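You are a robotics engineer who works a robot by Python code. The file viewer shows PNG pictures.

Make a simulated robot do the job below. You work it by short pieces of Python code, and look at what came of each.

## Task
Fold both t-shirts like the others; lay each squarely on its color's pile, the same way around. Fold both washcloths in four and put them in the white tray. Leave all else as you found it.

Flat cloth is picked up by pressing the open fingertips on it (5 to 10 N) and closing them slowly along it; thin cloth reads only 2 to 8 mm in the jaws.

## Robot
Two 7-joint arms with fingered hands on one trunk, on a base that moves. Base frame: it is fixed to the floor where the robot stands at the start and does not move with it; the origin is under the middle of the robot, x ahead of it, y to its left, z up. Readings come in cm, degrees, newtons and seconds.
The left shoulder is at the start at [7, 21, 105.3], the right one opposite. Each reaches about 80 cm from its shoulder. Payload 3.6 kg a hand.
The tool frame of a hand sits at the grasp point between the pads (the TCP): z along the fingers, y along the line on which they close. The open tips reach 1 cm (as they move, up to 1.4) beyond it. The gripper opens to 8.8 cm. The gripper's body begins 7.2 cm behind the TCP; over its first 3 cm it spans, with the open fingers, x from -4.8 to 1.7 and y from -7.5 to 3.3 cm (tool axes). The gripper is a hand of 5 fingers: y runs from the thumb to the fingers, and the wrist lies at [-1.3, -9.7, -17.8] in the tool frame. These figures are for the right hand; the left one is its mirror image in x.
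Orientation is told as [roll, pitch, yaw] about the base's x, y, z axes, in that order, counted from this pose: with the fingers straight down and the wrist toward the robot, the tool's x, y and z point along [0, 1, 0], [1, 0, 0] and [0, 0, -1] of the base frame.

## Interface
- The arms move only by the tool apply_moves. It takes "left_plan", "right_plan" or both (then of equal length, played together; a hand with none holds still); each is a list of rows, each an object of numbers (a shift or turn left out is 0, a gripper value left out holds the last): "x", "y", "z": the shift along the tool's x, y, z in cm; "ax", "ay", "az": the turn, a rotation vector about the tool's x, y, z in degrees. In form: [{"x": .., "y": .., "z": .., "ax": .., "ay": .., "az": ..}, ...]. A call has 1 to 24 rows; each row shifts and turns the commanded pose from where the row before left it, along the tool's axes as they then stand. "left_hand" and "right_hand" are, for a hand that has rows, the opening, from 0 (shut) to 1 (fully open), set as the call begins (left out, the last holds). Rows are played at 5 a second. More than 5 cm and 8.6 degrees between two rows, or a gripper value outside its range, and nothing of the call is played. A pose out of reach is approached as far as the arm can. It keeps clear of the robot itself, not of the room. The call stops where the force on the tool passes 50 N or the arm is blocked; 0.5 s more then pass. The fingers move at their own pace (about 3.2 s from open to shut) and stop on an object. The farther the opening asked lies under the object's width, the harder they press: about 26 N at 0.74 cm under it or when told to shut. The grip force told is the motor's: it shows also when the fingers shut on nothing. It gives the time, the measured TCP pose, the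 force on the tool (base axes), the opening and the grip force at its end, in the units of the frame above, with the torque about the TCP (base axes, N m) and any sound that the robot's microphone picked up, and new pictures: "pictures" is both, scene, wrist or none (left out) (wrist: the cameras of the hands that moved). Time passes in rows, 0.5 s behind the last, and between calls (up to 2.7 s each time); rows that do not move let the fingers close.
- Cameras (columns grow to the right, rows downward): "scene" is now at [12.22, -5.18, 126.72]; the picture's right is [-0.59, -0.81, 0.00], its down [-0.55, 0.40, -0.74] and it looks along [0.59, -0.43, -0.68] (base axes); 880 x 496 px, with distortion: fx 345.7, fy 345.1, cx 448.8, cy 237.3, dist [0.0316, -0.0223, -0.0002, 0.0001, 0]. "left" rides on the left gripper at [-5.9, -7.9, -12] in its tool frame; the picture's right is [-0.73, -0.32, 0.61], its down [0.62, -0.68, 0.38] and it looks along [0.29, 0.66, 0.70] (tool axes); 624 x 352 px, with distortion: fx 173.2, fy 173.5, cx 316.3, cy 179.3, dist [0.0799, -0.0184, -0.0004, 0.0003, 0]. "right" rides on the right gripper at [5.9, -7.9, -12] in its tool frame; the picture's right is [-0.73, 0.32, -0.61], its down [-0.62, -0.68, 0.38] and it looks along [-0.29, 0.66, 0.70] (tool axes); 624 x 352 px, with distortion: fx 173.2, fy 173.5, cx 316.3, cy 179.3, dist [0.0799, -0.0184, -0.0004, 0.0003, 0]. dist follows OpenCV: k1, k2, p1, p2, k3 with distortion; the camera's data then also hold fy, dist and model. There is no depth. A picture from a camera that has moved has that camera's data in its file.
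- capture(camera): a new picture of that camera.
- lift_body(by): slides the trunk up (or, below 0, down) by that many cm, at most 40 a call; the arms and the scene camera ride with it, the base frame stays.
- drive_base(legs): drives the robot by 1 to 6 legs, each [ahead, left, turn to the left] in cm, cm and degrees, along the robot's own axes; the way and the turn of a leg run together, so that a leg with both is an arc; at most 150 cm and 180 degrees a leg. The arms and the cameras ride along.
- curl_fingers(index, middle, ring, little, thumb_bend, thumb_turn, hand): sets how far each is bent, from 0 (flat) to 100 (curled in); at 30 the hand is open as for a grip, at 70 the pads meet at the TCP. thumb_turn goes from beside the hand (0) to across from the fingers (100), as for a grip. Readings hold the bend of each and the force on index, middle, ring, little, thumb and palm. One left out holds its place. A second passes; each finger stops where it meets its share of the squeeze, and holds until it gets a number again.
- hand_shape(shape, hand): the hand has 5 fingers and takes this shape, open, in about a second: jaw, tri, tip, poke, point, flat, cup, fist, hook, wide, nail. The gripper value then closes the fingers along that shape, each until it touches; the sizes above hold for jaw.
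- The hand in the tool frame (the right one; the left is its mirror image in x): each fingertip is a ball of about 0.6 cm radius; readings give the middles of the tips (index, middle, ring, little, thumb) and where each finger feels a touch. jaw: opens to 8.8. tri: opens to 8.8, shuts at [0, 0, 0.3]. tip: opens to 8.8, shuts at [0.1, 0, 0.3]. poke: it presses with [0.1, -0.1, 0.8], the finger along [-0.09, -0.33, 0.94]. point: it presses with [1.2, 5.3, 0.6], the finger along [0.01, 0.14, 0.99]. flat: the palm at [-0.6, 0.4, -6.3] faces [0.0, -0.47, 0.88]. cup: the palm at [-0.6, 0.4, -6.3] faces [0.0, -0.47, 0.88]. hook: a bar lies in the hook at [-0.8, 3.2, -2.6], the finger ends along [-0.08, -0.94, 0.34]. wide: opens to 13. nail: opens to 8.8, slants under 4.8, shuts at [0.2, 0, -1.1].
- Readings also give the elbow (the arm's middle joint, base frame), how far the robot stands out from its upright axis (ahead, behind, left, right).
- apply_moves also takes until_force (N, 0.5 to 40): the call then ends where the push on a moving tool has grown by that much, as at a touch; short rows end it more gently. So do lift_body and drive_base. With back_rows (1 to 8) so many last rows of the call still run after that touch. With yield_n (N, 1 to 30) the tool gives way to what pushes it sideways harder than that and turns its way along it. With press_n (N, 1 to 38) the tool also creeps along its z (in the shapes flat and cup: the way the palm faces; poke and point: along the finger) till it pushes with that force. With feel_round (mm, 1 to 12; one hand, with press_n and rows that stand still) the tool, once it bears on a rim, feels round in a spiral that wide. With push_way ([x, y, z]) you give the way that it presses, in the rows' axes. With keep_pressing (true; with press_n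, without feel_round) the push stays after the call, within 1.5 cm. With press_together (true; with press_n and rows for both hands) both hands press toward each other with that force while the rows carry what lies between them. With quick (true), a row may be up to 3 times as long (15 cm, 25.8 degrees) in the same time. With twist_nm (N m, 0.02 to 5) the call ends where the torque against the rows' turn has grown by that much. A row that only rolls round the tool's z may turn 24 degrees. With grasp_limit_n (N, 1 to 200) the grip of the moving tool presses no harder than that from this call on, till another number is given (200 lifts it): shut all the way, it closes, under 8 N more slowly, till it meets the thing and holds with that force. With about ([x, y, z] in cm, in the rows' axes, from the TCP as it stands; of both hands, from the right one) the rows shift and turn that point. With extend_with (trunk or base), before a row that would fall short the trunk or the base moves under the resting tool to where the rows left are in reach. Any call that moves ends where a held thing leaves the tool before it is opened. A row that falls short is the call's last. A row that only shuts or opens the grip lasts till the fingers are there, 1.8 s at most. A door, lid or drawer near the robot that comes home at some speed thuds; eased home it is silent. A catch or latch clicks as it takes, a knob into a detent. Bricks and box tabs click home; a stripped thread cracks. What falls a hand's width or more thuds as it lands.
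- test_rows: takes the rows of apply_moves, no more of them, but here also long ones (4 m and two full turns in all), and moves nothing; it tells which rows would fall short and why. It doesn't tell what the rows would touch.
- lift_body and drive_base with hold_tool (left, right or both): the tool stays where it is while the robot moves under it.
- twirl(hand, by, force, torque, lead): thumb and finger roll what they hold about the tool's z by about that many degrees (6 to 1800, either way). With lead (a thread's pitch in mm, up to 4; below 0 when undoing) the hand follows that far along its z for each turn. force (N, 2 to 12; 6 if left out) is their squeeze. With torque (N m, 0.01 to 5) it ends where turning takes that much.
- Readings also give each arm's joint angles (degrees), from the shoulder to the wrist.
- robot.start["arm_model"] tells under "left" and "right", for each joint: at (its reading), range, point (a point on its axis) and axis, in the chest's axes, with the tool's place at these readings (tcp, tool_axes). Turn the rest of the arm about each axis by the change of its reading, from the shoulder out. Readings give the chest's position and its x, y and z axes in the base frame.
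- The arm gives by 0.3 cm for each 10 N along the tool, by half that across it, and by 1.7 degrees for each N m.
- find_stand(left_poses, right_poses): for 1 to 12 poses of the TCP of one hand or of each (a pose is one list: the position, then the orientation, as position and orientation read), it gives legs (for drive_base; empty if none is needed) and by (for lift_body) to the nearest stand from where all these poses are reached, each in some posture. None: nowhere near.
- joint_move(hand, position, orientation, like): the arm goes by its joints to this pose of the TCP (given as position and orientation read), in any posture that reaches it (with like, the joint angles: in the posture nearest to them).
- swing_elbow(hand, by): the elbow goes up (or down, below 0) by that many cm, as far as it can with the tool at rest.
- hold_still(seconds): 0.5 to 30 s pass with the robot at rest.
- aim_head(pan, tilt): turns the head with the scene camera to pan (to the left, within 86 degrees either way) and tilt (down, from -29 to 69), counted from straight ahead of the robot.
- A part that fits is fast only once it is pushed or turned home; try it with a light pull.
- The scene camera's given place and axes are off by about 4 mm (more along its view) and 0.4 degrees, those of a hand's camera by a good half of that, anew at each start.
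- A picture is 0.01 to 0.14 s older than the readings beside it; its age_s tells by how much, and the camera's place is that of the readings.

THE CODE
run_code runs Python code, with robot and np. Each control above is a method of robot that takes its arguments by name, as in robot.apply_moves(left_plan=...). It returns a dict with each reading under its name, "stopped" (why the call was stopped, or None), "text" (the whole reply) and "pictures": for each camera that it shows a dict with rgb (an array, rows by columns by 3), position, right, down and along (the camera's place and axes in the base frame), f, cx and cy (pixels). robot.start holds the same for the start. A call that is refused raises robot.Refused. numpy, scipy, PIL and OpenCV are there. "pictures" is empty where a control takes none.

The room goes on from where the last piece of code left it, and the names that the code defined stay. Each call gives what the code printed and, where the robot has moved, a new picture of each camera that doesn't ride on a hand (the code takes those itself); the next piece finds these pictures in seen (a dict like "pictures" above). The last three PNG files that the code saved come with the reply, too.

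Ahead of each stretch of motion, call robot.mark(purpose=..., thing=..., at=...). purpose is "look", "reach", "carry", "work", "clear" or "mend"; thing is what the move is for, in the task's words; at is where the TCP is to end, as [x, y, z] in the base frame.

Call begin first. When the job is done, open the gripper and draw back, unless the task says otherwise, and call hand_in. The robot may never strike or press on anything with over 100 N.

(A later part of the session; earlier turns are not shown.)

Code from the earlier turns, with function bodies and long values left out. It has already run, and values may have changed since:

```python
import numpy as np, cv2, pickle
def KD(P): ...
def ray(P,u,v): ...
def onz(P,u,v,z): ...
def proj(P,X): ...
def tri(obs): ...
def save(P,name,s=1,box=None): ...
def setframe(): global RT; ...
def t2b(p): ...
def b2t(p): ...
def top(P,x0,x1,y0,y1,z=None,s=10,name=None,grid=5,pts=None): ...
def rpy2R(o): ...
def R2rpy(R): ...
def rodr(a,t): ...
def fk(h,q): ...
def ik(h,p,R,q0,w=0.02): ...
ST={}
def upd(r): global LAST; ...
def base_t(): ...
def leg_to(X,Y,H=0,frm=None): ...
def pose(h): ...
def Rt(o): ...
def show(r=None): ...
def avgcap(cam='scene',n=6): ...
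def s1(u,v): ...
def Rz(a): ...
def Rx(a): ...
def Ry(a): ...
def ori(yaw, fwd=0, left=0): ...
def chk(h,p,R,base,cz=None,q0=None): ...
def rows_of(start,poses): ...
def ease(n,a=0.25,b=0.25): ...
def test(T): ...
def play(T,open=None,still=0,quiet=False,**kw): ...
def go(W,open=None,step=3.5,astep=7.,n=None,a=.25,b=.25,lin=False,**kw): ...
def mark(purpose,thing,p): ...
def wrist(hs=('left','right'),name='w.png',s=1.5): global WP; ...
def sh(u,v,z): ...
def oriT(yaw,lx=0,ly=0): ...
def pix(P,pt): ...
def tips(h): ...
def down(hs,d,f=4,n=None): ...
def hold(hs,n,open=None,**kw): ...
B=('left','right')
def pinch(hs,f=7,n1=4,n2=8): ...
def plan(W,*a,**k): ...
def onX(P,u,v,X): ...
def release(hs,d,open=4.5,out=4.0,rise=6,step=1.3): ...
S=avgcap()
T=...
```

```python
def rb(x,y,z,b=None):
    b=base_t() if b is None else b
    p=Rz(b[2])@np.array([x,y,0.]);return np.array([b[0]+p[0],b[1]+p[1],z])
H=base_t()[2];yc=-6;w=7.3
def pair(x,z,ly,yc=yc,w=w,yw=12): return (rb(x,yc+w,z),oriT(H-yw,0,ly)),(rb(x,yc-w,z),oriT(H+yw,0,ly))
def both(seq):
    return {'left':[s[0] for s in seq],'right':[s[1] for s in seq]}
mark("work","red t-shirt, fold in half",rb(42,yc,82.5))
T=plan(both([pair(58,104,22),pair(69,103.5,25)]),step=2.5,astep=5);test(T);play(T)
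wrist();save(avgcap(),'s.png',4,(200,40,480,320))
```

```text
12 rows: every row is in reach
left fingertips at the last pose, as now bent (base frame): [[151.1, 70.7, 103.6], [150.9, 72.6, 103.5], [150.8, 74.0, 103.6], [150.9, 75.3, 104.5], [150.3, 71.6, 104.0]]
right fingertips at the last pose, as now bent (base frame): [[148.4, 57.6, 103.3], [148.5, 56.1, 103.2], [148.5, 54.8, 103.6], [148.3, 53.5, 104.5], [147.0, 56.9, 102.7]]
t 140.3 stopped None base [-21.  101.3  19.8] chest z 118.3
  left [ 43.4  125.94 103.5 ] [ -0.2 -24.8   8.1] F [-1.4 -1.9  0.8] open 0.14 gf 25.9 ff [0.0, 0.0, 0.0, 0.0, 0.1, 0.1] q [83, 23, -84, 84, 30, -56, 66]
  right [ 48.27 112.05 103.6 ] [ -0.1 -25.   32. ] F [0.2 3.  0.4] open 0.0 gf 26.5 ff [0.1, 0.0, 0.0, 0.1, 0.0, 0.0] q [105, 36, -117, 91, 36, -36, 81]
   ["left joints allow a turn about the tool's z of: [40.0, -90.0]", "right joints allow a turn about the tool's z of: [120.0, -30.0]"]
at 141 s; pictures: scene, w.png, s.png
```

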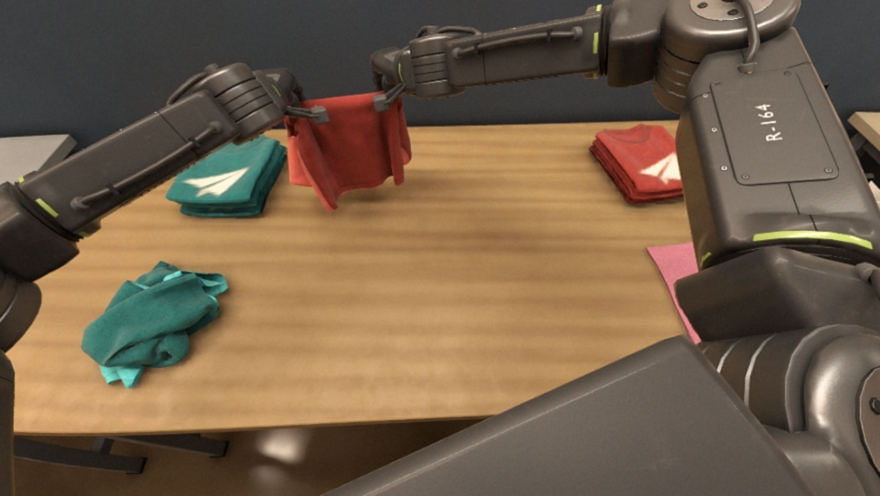

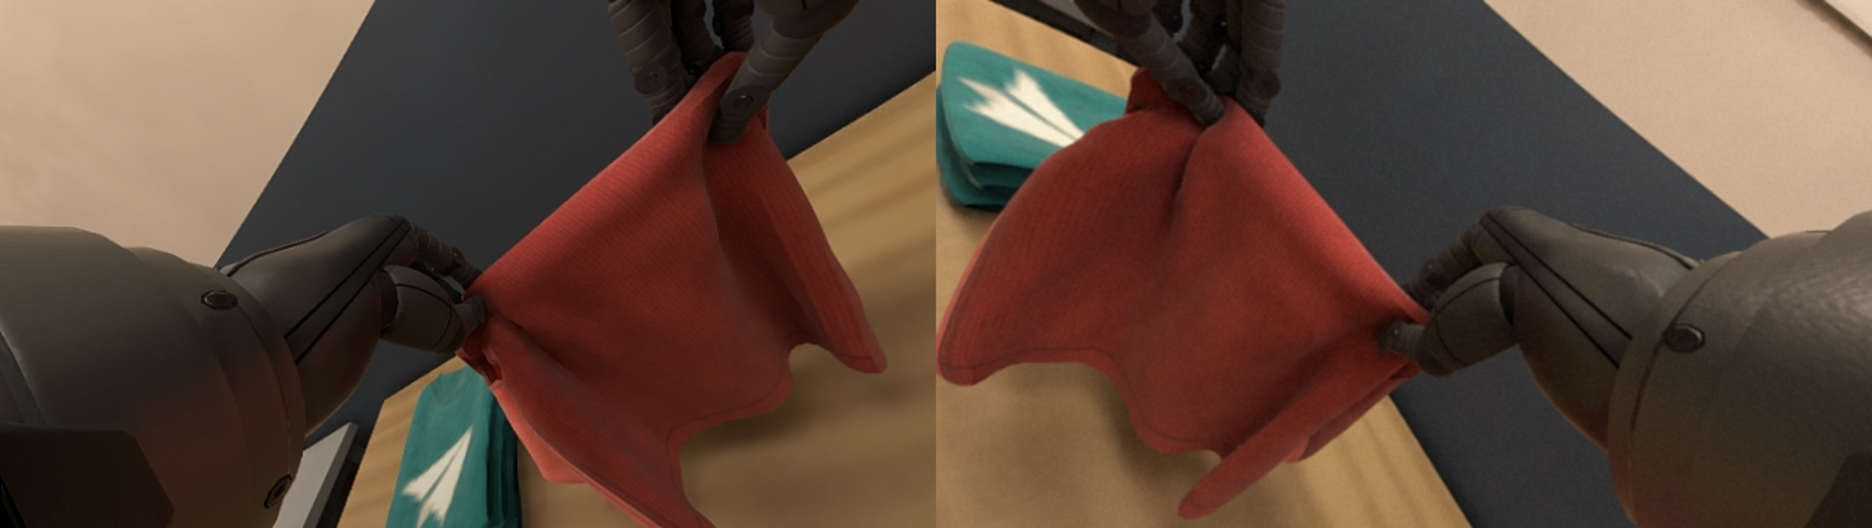

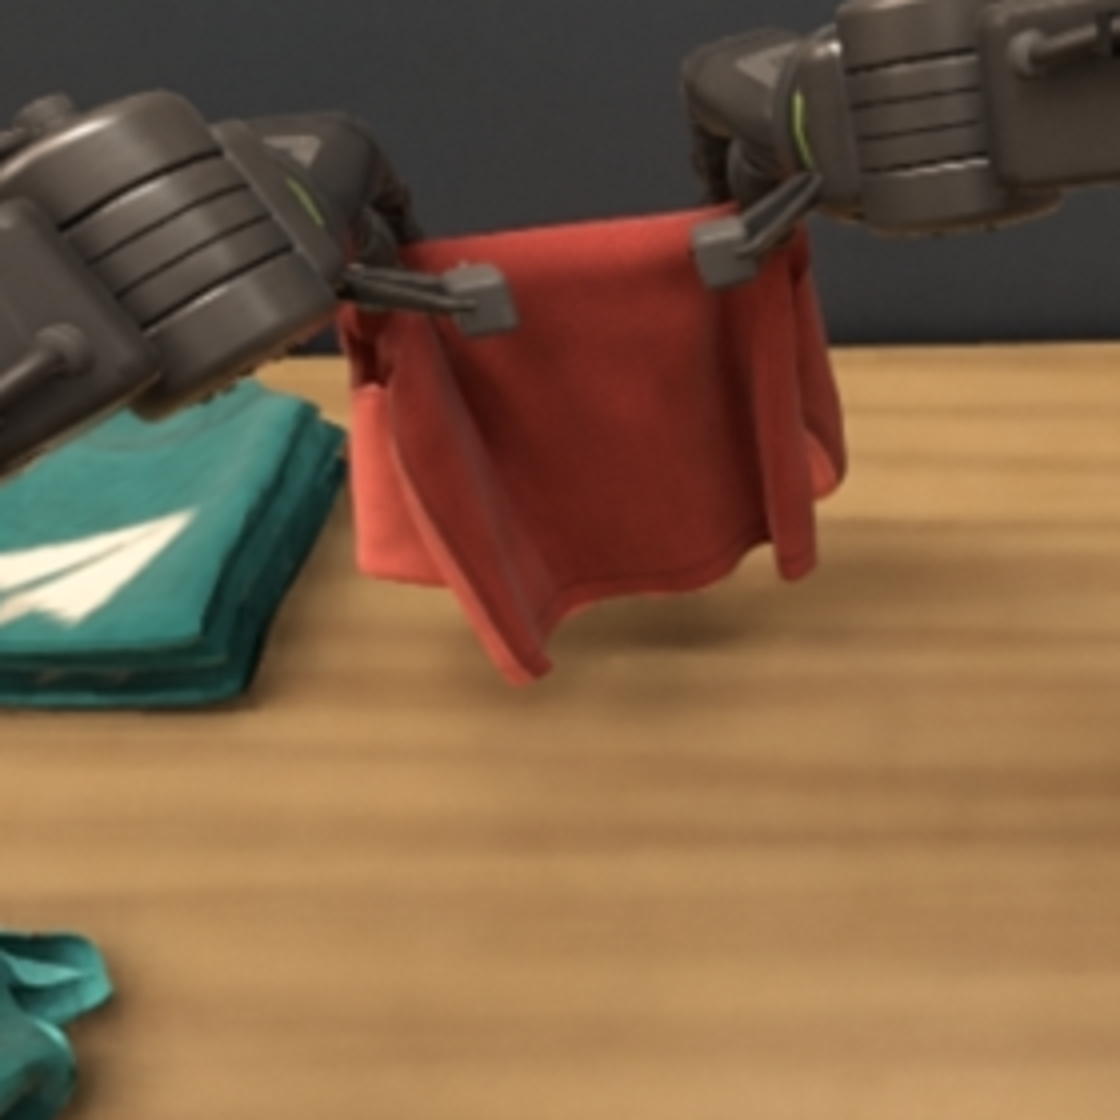

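```python
T=plan(both([pair(66,99.5,25),pair(56,95.5,25),pair(47.5,88.5,25),pair(41,82.8,25)]),step=2.0,astep=5);test(T);play(T)
wrist();S=avgcap();save(S,'s.png',4,(230,110,510,370));top(S,5,55,85,135,z=82,s=16,name='a.png');
```

```text
22 rows: every row is in reach
left fingertips at the last pose, as now bent (base frame): [[123.4, 73.3, 82.8], [123.2, 75.3, 82.7], [123.0, 76.6, 82.7], [123.2, 77.9, 83.7], [122.6, 74.2, 83.2]]
right fingertips at the last pose, as now bent (base frame): [[121.0, 60.6, 82.4], [121.0, 59.0, 82.2], [121.0, 57.7, 82.6], [120.8, 56.3, 83.5], [119.4, 60.0, 81.8]]
t 147.1 stopped None base [-21.  101.3  19.8] chest z 118.37
  left [ 17.3  116.42  82.7 ] [ -0.1 -25.    8.1] F [-0.9 -2.   0.9] open 0.14 gf 25.3 ff [0.0, 0.1, 0.0, 0.1, 0.0, 0.0] q [40, 33, -91, 123, -23, -81, 85]
  right [ 22.21 102.72  82.64] [  0.  -25.3  31.7] F [1.4 2.4 1.3] open 0.0 gf 26.1 ff [0.1, 0.1, 0.1, 0.1, 0.0, 0.0] q [62, 53, -117, 131, -25, -72, 106]
   ["left joints allow a turn about the tool's z of: [110.0, -50.0]", "right joints allow a turn about the tool's z of: [10.0, -80.0]"]
at 147 s; pictures: scene, w.png, s.png, a.png
```

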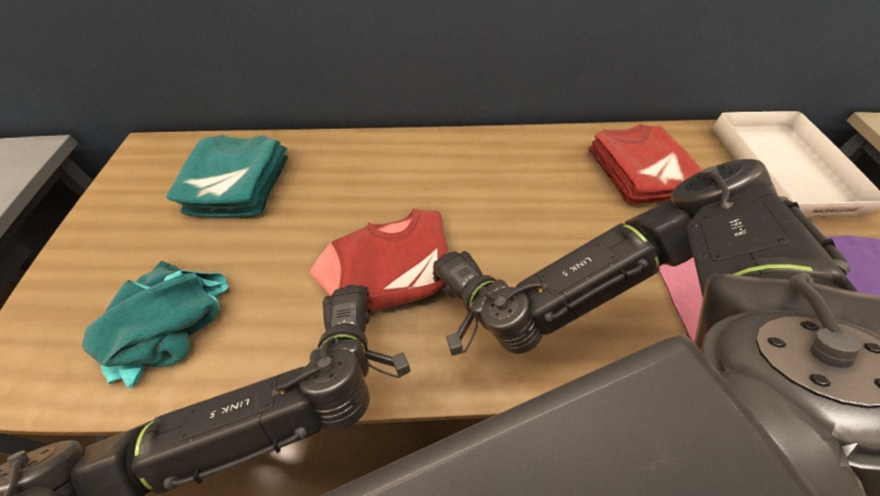

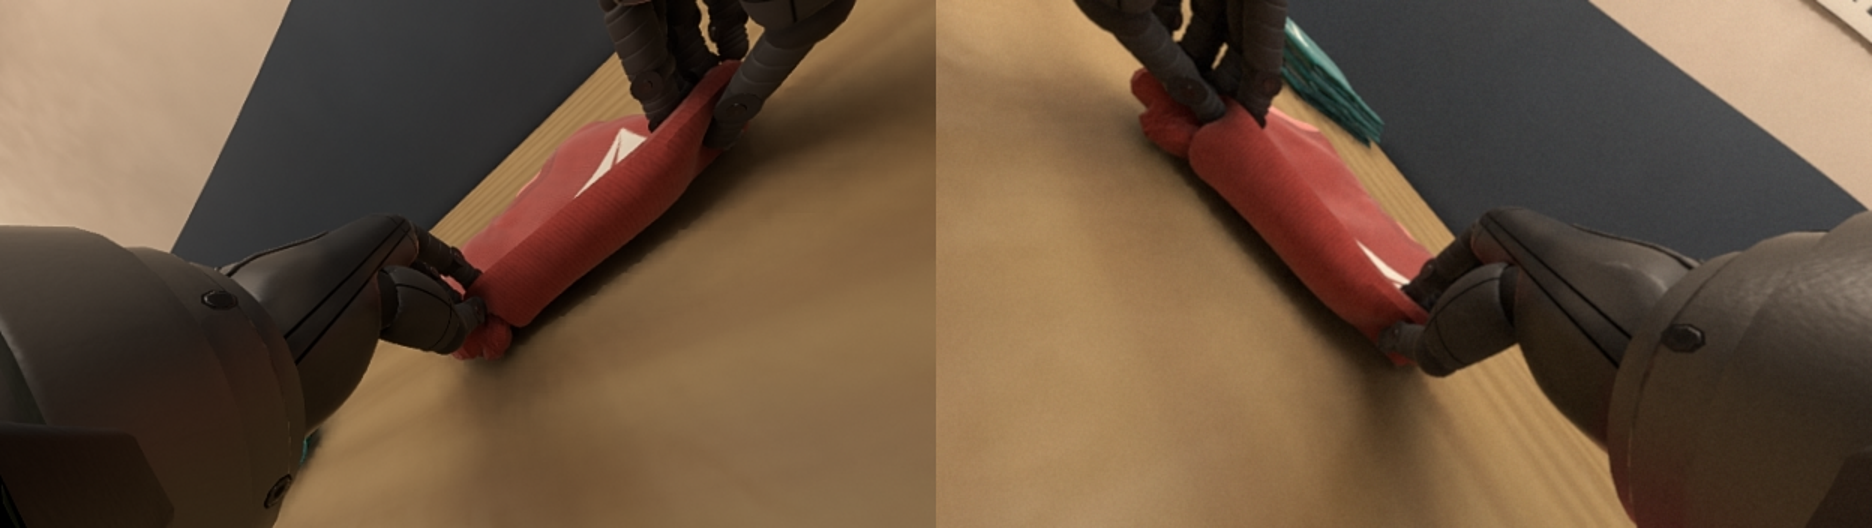

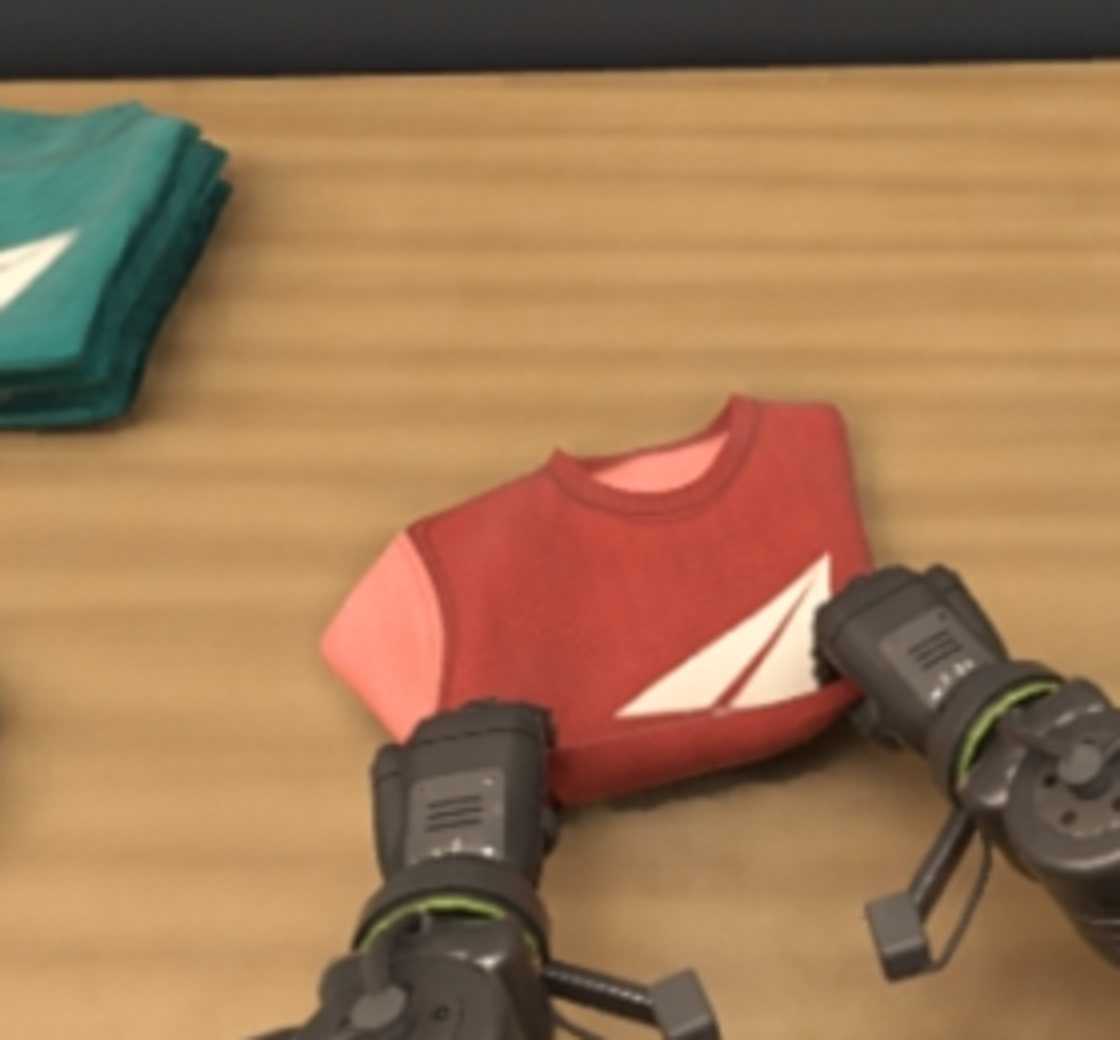

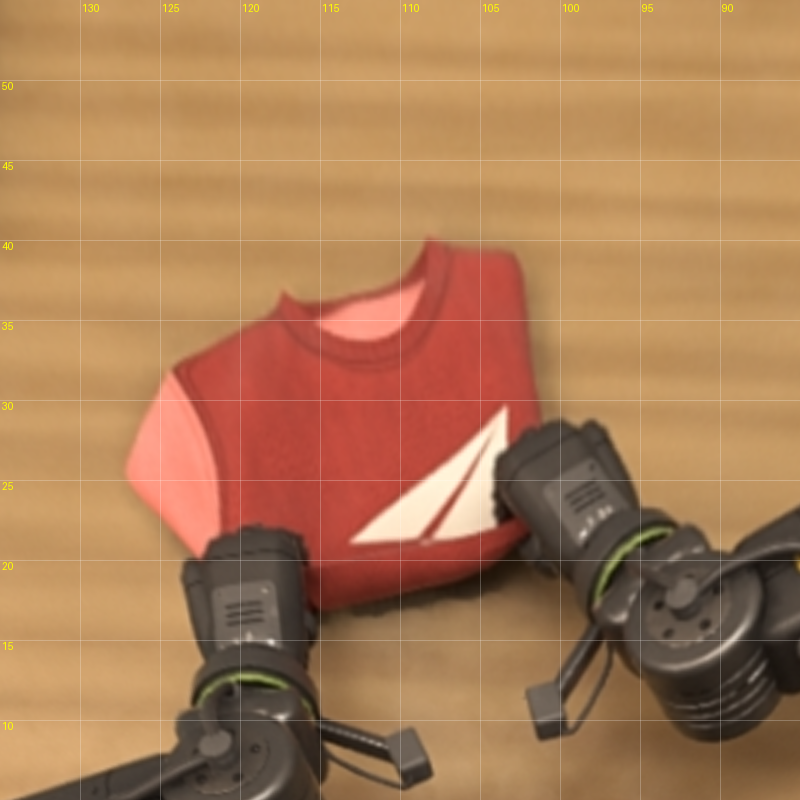

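```python
mark("mend","red t-shirt, turn face down to tuck the sleeve",rb(68,-10,83))
T=plan(both([pair(46,92,18,yc=-7),pair(47,103,12,yc=-8),pair(50,100,10,yc=-9),pair(58,94.5,8,yc=-9.5),pair(69,83.3,8,yc=-10)]),step=2.6,astep=5);test(T)
```

```text
24 rows: left hand would fall short: row 7, 8, 9, 10, 11 (row 7: the arm would meet the robot's body; short by 1.4 cm and 1.0 degrees; another posture of the arm reaches the last pose; with extend_with the robot looks for a place from which the rows are in reach)
left fingertips at the last pose, as now bent (base frame): [[150.7, 66.5, 83.1], [150.5, 68.4, 83.2], [150.4, 69.8, 83.4], [150.8, 71.0, 84.4], [150.0, 67.3, 83.8]]
right fingertips at the last pose, as now bent (base frame): [[148.2, 53.8, 83.0], [148.2, 52.2, 82.9], [148.3, 50.9, 83.3], [148.4, 49.6, 84.3], [146.6, 53.2, 82.9]]
at 147 s; pictures: scene
```

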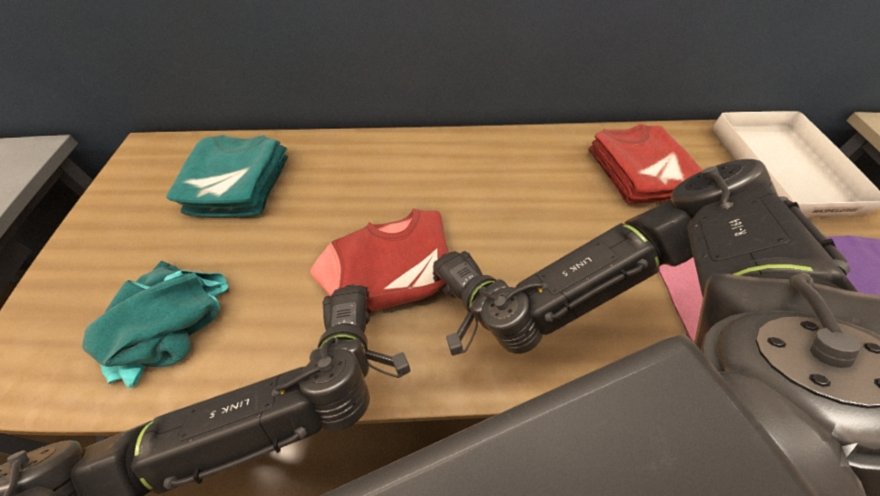

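```python
T=plan(both([pair(50,91,18,yc=-6),pair(52,103,12,yc=-6.5),pair(54.5,100,12,yc=-7),pair(62,94.5,14,yc=-8),pair(71,83.3,16,yc=-8.5)]),step=2.6,astep=5);r=test(T)
if 'every row is in reach' in r['text']:
    play(T);wrist();S=avgcap();top(S,15,65,90,145,z=82,s=16,name='a.png');
```

```text
25 rows: every row is in reach
left fingertips at the last pose, as now bent (base frame): [[152.9, 67.8, 83.3], [152.6, 69.7, 83.3], [152.5, 71.1, 83.5], [152.8, 72.3, 84.5], [152.1, 68.6, 83.9]]
right fingertips at the last pose, as now bent (base frame): [[150.4, 55.1, 83.0], [150.4, 53.5, 82.9], [150.4, 52.2, 83.3], [150.4, 50.9, 84.3], [148.8, 54.5, 82.7]]
t 153.1 stopped None base [-21.  101.3  19.8] chest z 118.29
  left [ 46.28 124.09  83.39] [  0.3 -16.1   7.4] F [-0.8 -1.3  0.8] open 0.04 gf 26.2 ff [0.0, 0.0, 0.0, 0.1, 0.0, 0.0] q [73, 5, -101, 48, 31, -33, 70]
  right [ 51.24 110.46  83.31] [ -0.1 -16.   32. ] F [-0.2  2.1  0.4] open 0.0 gf 26.2 ff [0.1, 0.0, 0.0, 0.1, 0.1, 0.0] q [76, 28, -107, 62, 34, -23, 69]
   ["left joints allow a turn about the tool's z of: [20.0, -40.0]", "right joints allow a turn about the tool's z of: [80.0, -20.0]"]
at 153 s; pictures: scene, w.png, a.png
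```

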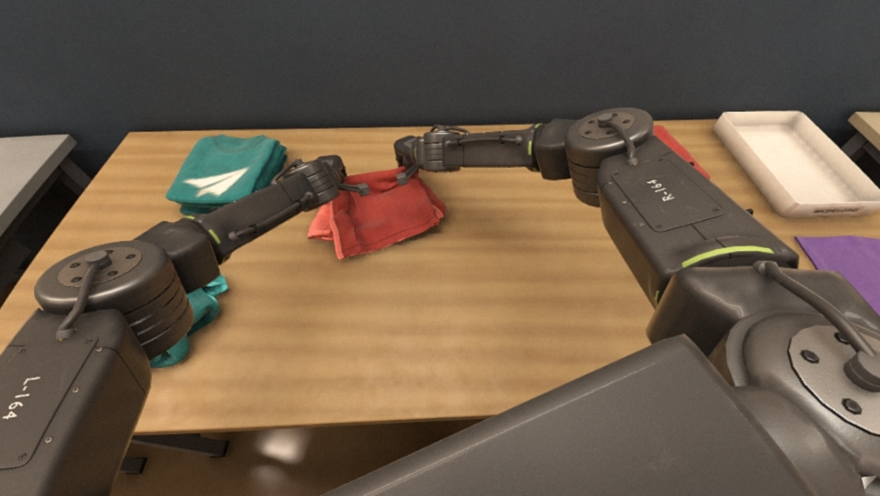

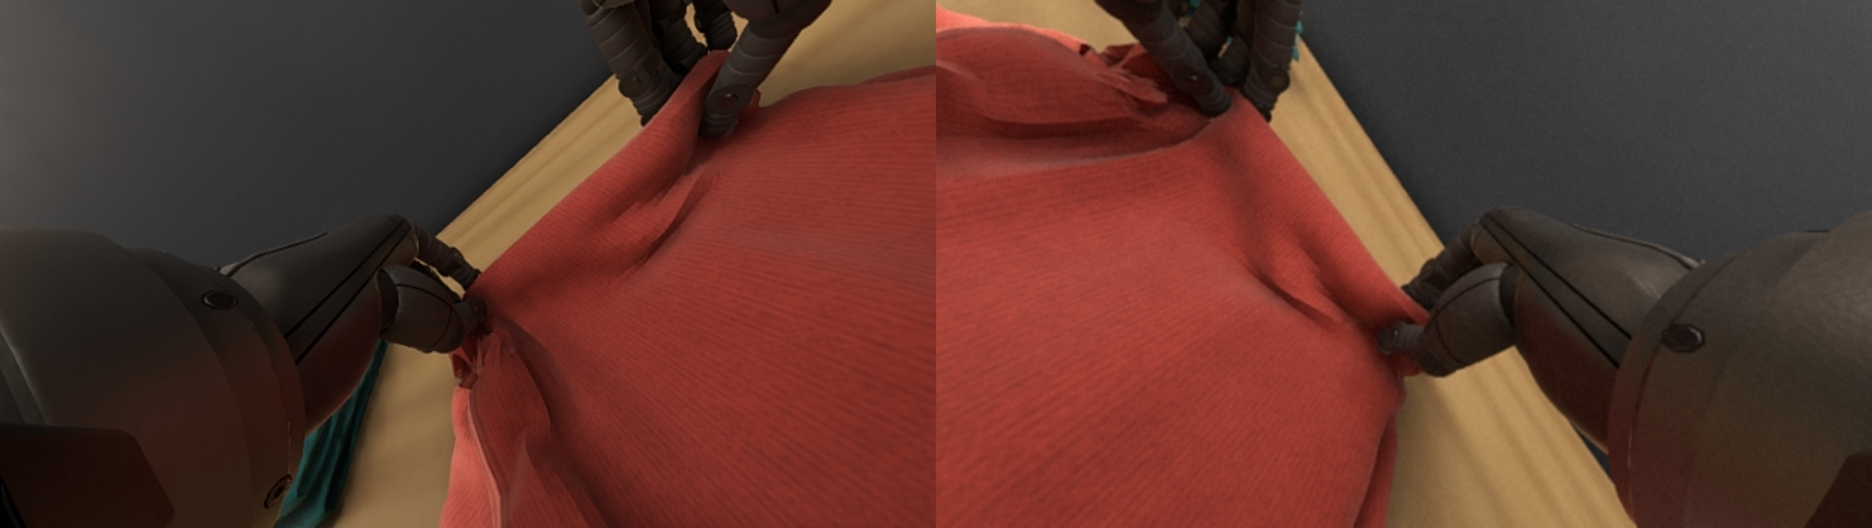

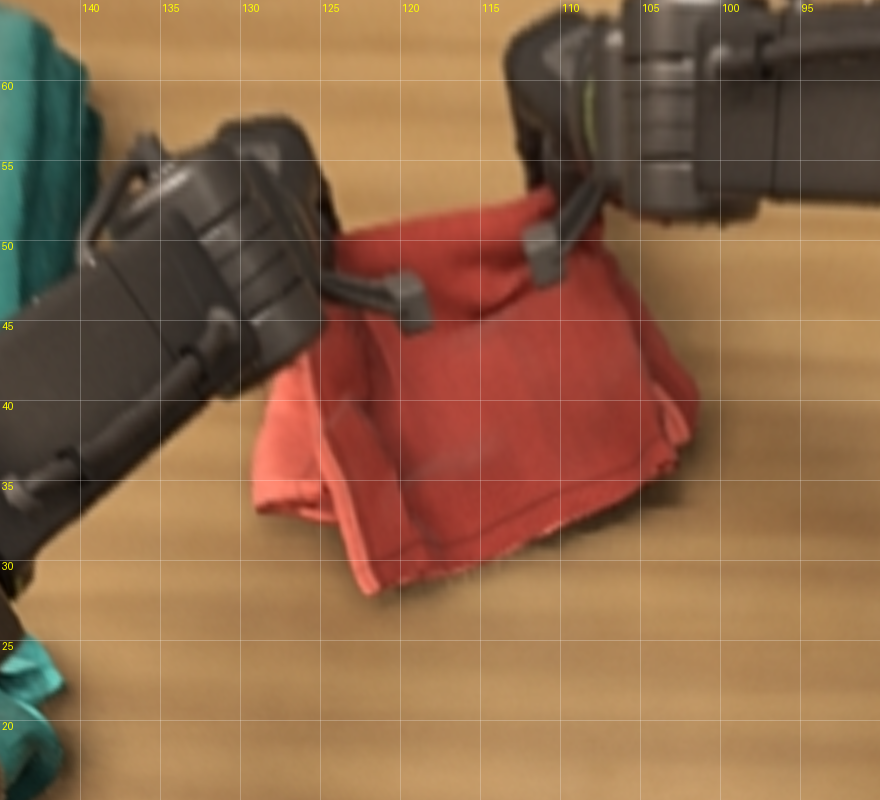

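```python
mark("mend","red t-shirt, take left hem corner and sleeve",(30,120,81.5))
d=Rz(H)@np.array([1,0,0.])
W={h:[pose(h)[0]+d*0.5,pose(h)[0]+d*1.2+[0,0,1.5],pose(h)[0]+d*1.2+[0,0,6]] for h in B}
go(W,open=4.5,step=1.5,a=.5,b=.1,quiet=True)
for yw in (-70,-50,-30): print(yw,chk('right',(30,120,81.3),oriT(yw),base_t()),chk('right',(36,112,100),oriT(yw+30),base_t()))
T=plan({'left':[((40,134,96),oriT(-20)),((31,138,97),oriT(-50))],'right':[((42,113,92),oriT(10)),((31,117,91),oriT(-25))]},step=3.5,astep=7);test(T)
```

```text
-70 (2.2, [90, -19, -145, 50, 111, -79, 152]) (0.0, [121, 2, -139, 83, 100, -75, 127])
-50 (0.0, [89, -16, -139, 55, 94, -79, 142]) (0.0, [120, 11, -133, 93, 85, -70, 118])
-30 (6.3, [21, -21, -19, 72, -46, -79, 72]) (0.0, [116, 22, -125, 99, 71, -66, 103])
12 rows: every row is in reach
left fingertips at the last pose, as now bent (base frame): [[144.1, 85.2, 96.6], [145.5, 85.4, 96.7], [146.8, 85.8, 97.0], [148.1, 86.0, 98.0], [143.1, 90.9, 96.8]]
right fingertips at the last pose, as now bent (base frame): [[137.1, 67.3, 90.7], [136.0, 66.4, 90.7], [135.0, 65.5, 91.0], [134.0, 64.6, 92.0], [133.0, 71.5, 90.8]]
at 156 s; pictures: scene
```

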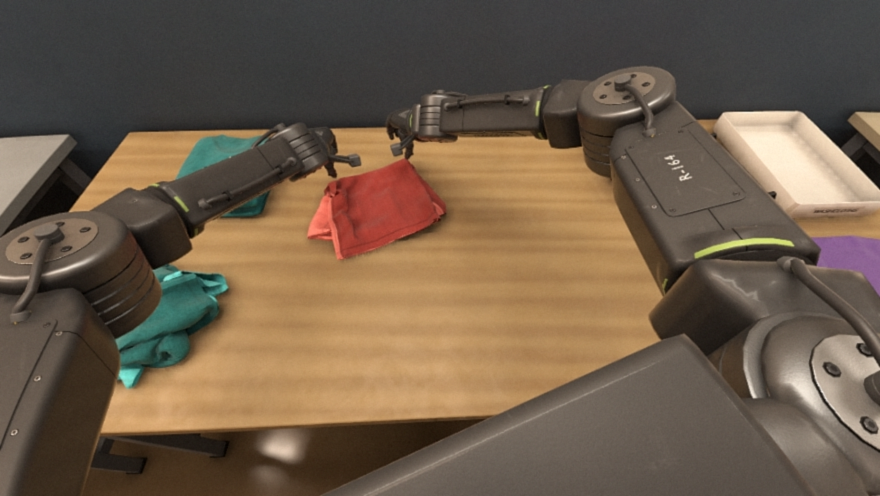

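```python
wrist();S=avgcap(n=10);top(S,20,60,95,135,z=82,s=24,name='a.png');top(WP['right'],20,60,95,135,z=82,s=20,name='b.png');
```

```text
at 156 s; pictures: w.png, a.png, b.png
```

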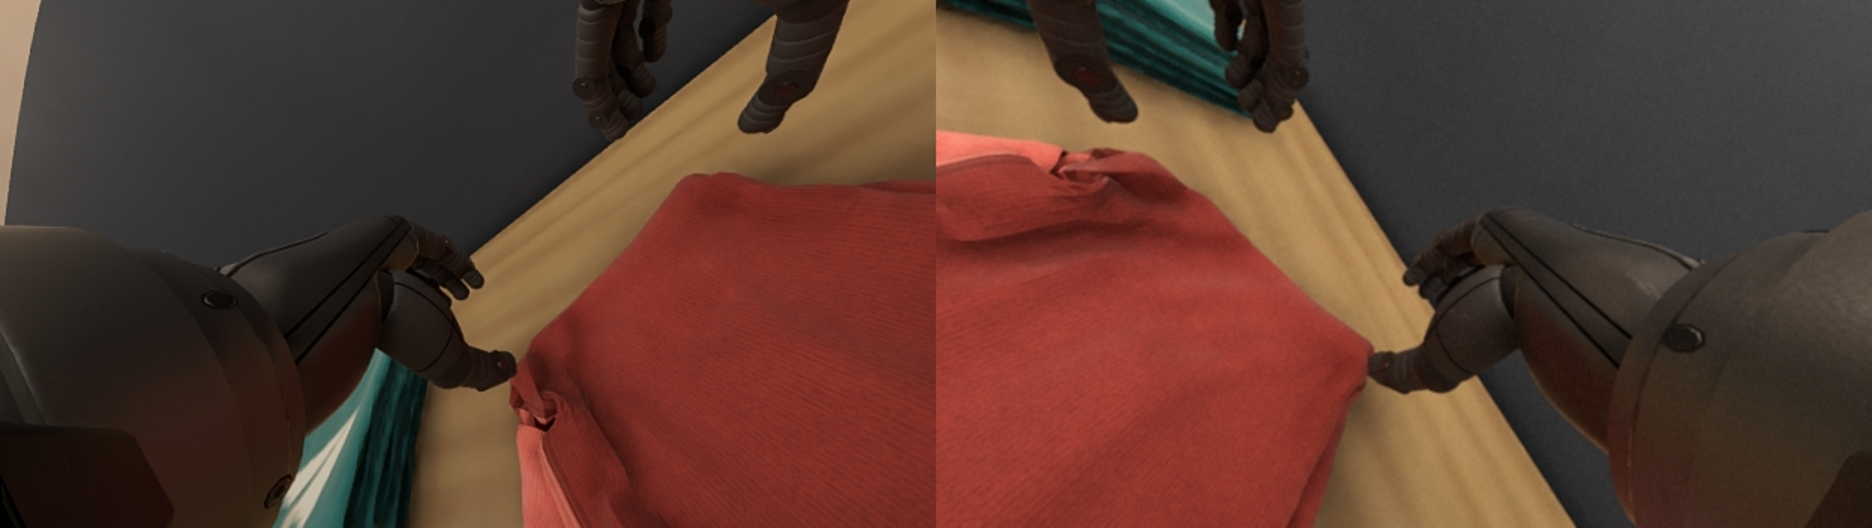

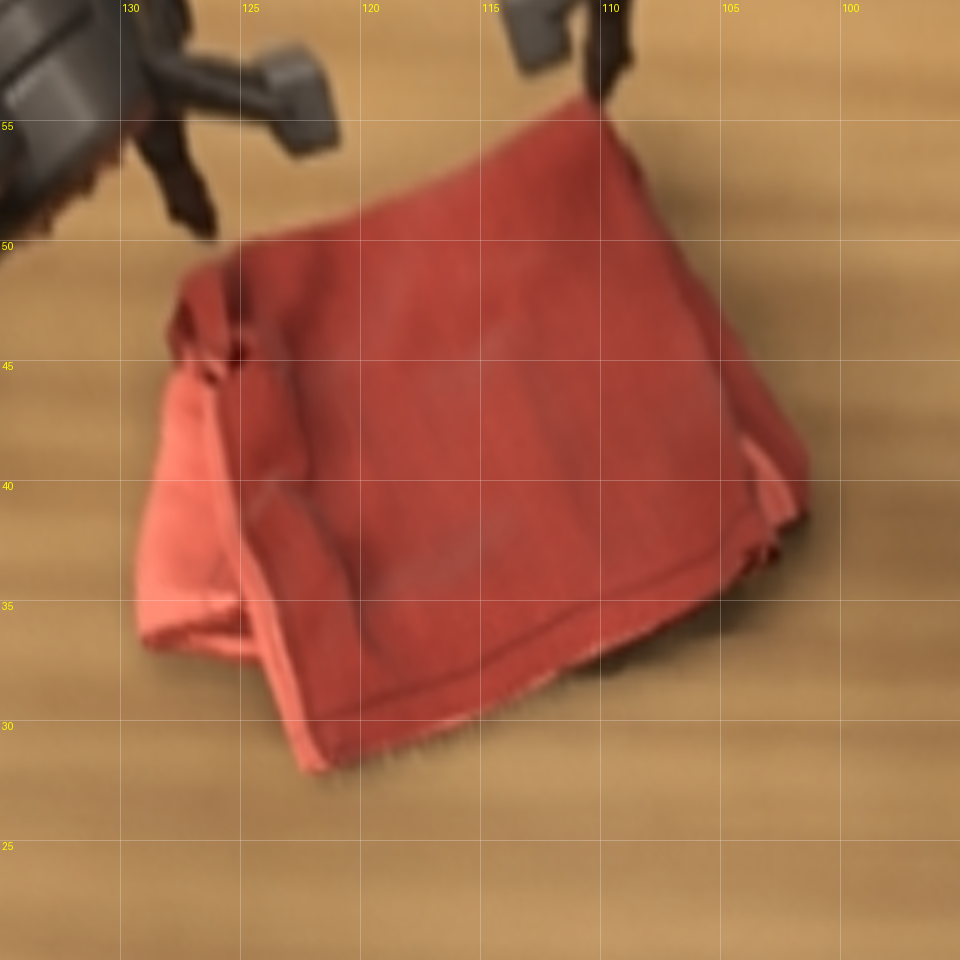

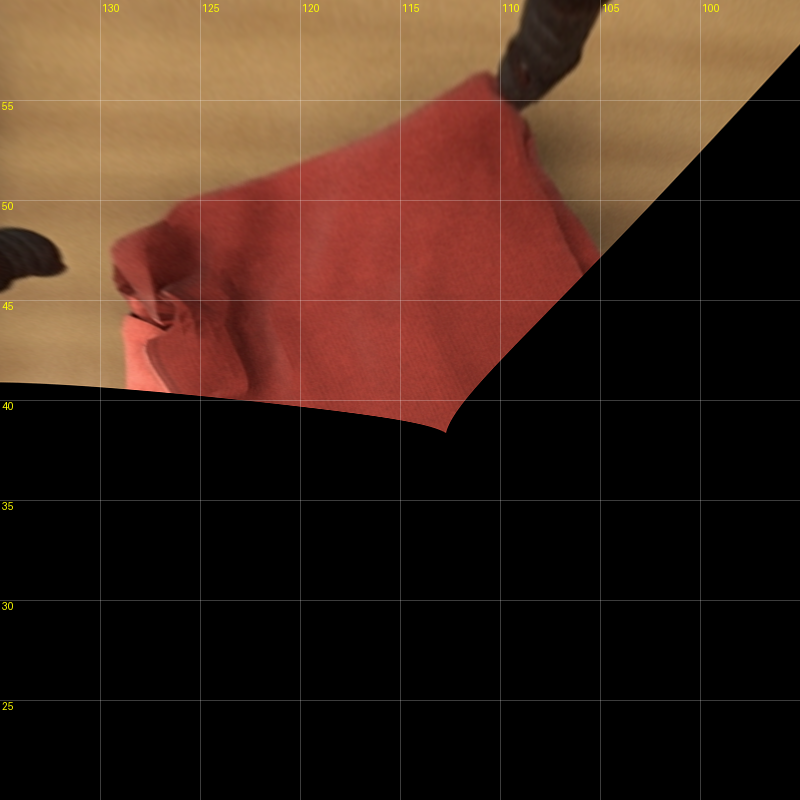

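```python
for yw in (-50,-40,-30):
    T=plan({'left':[((40,137,97),oriT(-25)),((32,146,100),oriT(-55)),(32,146,100)],'right':[((42,113,93),oriT(5)),((30.5,119.7,88),oriT(yw)),(30.5,119.7,81.2)]},step=3.5,astep=7);print(yw);test(T)
```

```text
-50
18 rows: every row is in reach
left fingertips at the last pose, as now bent (base frame): [[148.2, 92.0, 99.6], [149.6, 92.1, 99.7], [150.9, 92.3, 100.0], [152.2, 92.4, 101.0], [147.7, 97.8, 99.8]]
right fingertips at the last pose, as now bent (base frame): [[136.8, 69.1, 80.9], [135.5, 68.8, 80.9], [134.1, 68.5, 81.2], [132.9, 68.0, 82.2], [134.9, 74.7, 81.0]]
-40
17 rows: every row is in reach
left fingertips at the last pose, as now bent (base frame): [[148.2, 91.9, 99.6], [149.6, 92.1, 99.7], [151.0, 92.3, 100.0], [152.3, 92.4, 101.0], [147.7, 97.7, 99.8]]
right fingertips at the last pose, as now bent (base frame): [[137.3, 69.4, 80.9], [136.0, 68.8, 80.9], [134.8, 68.3, 81.2], [133.6, 67.6, 82.2], [134.4, 74.6, 81.0]]
-30
15 rows: every row is in reach
left fingertips at the last pose, as now bent (base frame): [[148.2, 92.0, 99.6], [149.6, 92.1, 99.7], [150.9, 92.3, 100.0], [152.2, 92.4, 101.0], [147.7, 97.8, 99.8]]
right fingertips at the last pose, as now bent (base frame): [[137.7, 69.7, 80.9], [136.5, 68.9, 80.9], [135.4, 68.1, 81.2], [134.4, 67.3, 82.2], [134.0, 74.3, 81.0]]
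at 156 s; pictures: scene
```

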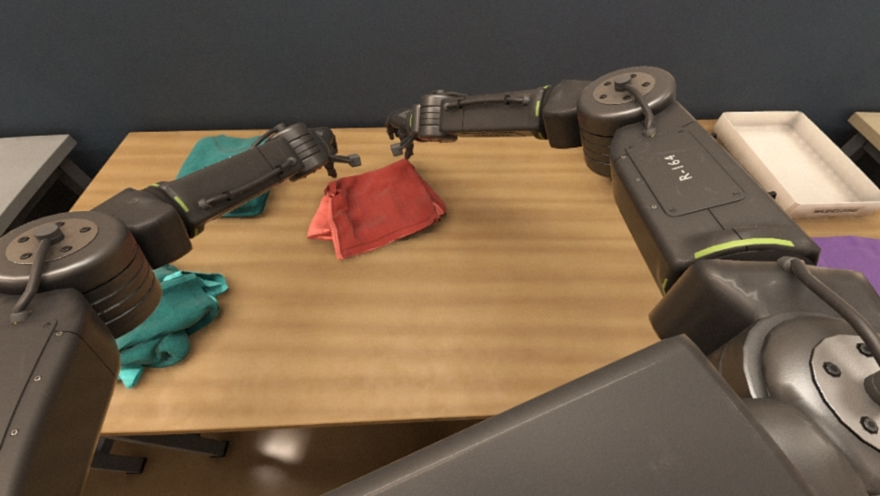

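```python
T=plan({'left':[((40,137,97),oriT(-25)),((32,146,100),oriT(-55)),(32,146,100)],'right':[((42,113,93),oriT(5)),((29.6,120.0,87),oriT(-55)),(29.6,120.0,81.7)]},step=3.5,astep=7);r=test(T)
if 'every row' in r['text']:
    play(T,open={'right':5.6,'left':6});wrist()
```

```text
19 rows: every row is in reach
left fingertips at the last pose, as now bent (base frame): [[148.2, 92.0, 99.6], [149.6, 92.1, 99.7], [151.0, 92.3, 100.0], [152.2, 92.4, 101.0], [147.7, 97.8, 99.8]]
right fingertips at the last pose, as now bent (base frame): [[135.9, 69.7, 81.4], [134.5, 69.5, 81.4], [133.1, 69.3, 81.7], [131.9, 68.9, 82.7], [134.5, 75.4, 81.5]]
t 161.0 stopped None base [-21.  101.3  19.8] chest z 118.19
  left [ 31.95 146.03  99.95] [  0.1  -0.1 -54.9] F [ 0.3 -0.1  0.2] open 5.94 gf 0.1 ff [0.0, 0.0, 0.1, 0.0, 0.0, 0.1] q [86, 33, -80, 43, 116, -78, -69]
  right [ 29.63 120.14  81.63] [  0.    0.1 -55.3] F [-0.3  0.2 -0.1] open 5.35 gf 0.1 ff [0.0, 0.0, 0.0, 0.0, 0.0, 0.0] q [91, -19, -142, 53, 102, -80, 144]
   ["left joints allow a turn about the tool's z of: [0.0, -150.0]", "right joints allow a turn about the tool's z of: [0.0, -120.0]"]
at 161 s; pictures: scene, w.png
```

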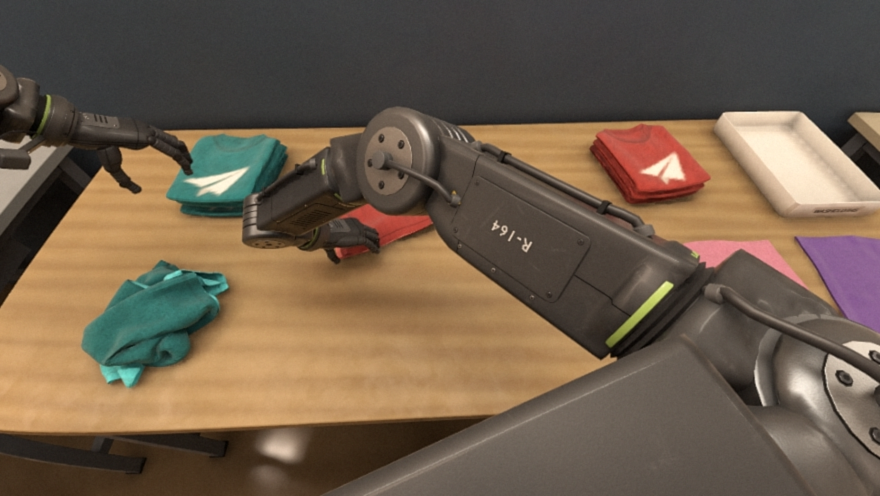

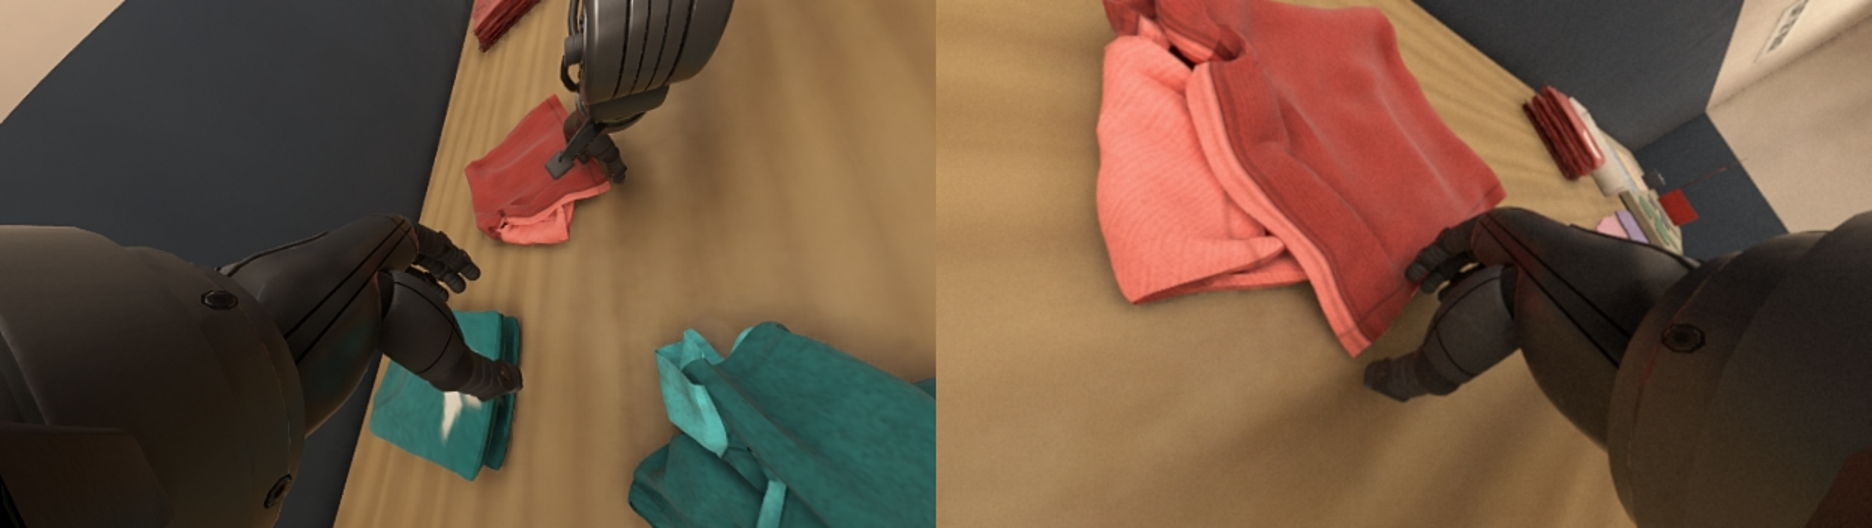

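```python
print(b2t(tri([(WP['right'],277,238),(S,*pix(S,(27.9,122.4,82)))])),b2t(tri([(WP['right'],277,238),(WP['left'],611/1.5,190/1.5)])))
top(WP['right'],22,45,108,132,z=80.6,s=35,name='a.png',pts=tips('right'),grid=2);print(tips('right').round(1))
```

```text
[ 28.98672841 123.111883    80.15921511] [ 28.91894072 123.07524125  79.82461676]
[[ 31.9 117.7  81.4]
 [ 30.9 116.8  81.3]
 [ 29.7 116.   81.6]
 [ 28.7 115.1  82.7]
 [ 27.6 123.1  81.4]]
at 161 s; pictures: a.png
```

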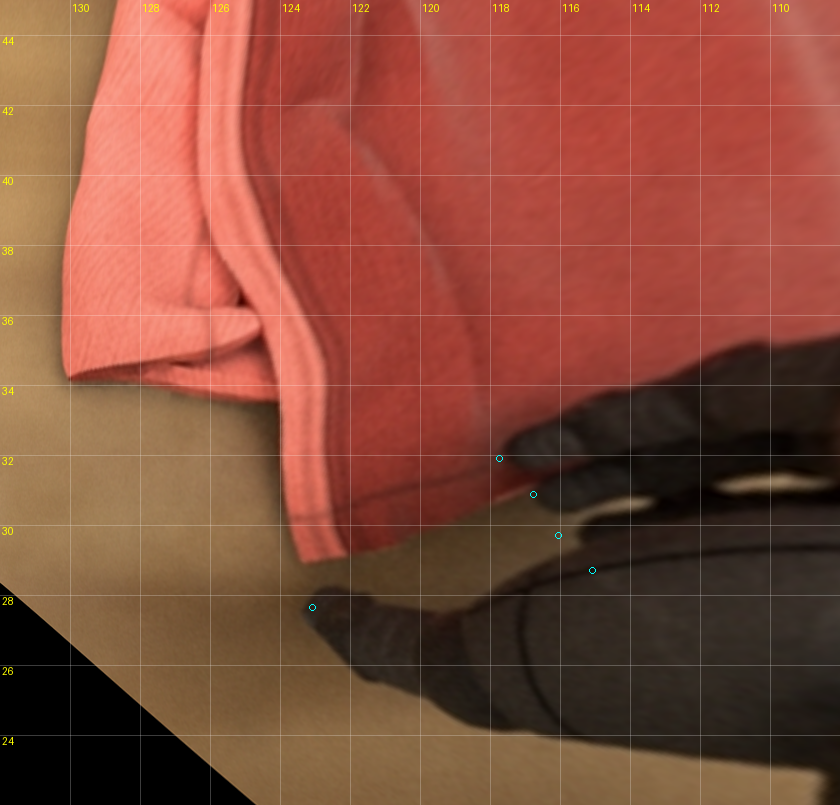

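```python
go({'right':[(30.2,120.7,81.9),(30.7,121.0,81.5)]},step=1,quiet=True)
pinch(('right',),f=8,n1=4,n2=9);print(ST['right_fingertips'])
T=plan({'right':[((31.5,120.5,86),oriT(-45)),((42,117,97),oriT(25)),((49,113,99),oriT(75,-10))],'left':[((32,145,100),oriT(-55)),((32,138,97),oriT(-65)),((32,132,93),oriT(-72))]},step=3,astep=7.5);r=test(T)
if 'every row' in r['text']:
    play(T);wrist();S=avgcap(n=8);top(S,20,60,95,135,z=81,s=20,name='a.png');
```

```text
t 163.2 stopped None base [-21.  101.3  19.8] chest z 118.2
  left [ 31.92 146.01  99.97] [  0.1  -0.1 -54.9] F [ 0.4 -0.1  0.1] open 5.94 gf 0.1 ff [0.0, 0.0, 0.0, 0.0, 0.1, 0.1] q [86, 33, -80, 42, 116, -78, -69]
  right [ 30.68 120.97  81.08] [  0.1  -0.4 -55.3] F [-0.5  0.6  7.3] open 5.35 gf 0.1 ff [0.0, 0.1, 0.0, 0.0, 0.0, 0.0] q [86, -21, -142, 44, 101, -81, 140]
   ["right joints allow a turn about the tool's z of: [0.0, -120.0]"]
t 168.2 stopped None base [-21.  101.3  19.8] chest z 118.19
  left [ 31.93 146.    99.98] [  0.1  -0.1 -54.9] F [0.5 0.2 0.1] open 5.94 gf 0.1 ff [0.0, 0.0, 0.0, 0.0, 0.0, 0.2] q [86, 33, -80, 42, 116, -78, -69]
  right [ 30.76 121.    81.22] [  0.2  -0.1 -55.3] F [ 0.7 -0.   7.6] open 0.0 gf 25.8 ff [0.0, 0.1, 0.0, 0.0, 0.0, 0.1] q [87, -21, -142, 44, 100, -81, 140]
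   ["right joints allow a turn about the tool's z of: [0.0, -120.0]"]
[[0.51, 0.73, 0.4], [-1.1, 0.58, 0.4], [-2.29, -0.13, 0.01], [-3.56, 0.15, -1.01], [-0.04, -0.48, 0.42]]
22 rows: every row is in reach
left fingertips at the last pose, as now bent (base frame): [[141.2, 78.6, 92.6], [142.6, 78.4, 92.7], [144.0, 78.3, 93.0], [145.2, 78.2, 94.0], [142.7, 85.7, 92.8]]
right fingertips at the last pose, as now bent (base frame): [[149.5, 58.5, 98.1], [150.6, 57.4, 98.4], [151.0, 56.1, 99.0], [152.0, 55.5, 100.2], [149.1, 57.2, 98.2]]
t 174.1 stopped None base [-21.  101.3  19.8] chest z 118.35
  left [ 32.06 131.97  93.04] [  0.    0.  -71.9] F [-0.1 -0.  -0.5] open 5.94 gf 0.1 ff [0.1, 0.0, 0.1, 0.1, 0.1, 0.1] q [78, 28, -82, 58, 114, -71, -69]
  right [ 48.99 112.98  98.63] [-9.6 -0.2 74.9] F [ 0.2  0.3 -0.6] open 0.0 gf 26.4 ff [0.0, 0.1, 0.0, 0.0, 0.0, 0.0] q [92, 25, -99, 55, 107, -47, -33]
   ["left joints allow a turn about the tool's z of: [10.0, -170.0]", "right joints allow a turn about the tool's z of: [120.0, -20.0]"]
at 175 s; pictures: scene, w.png, a.png
```

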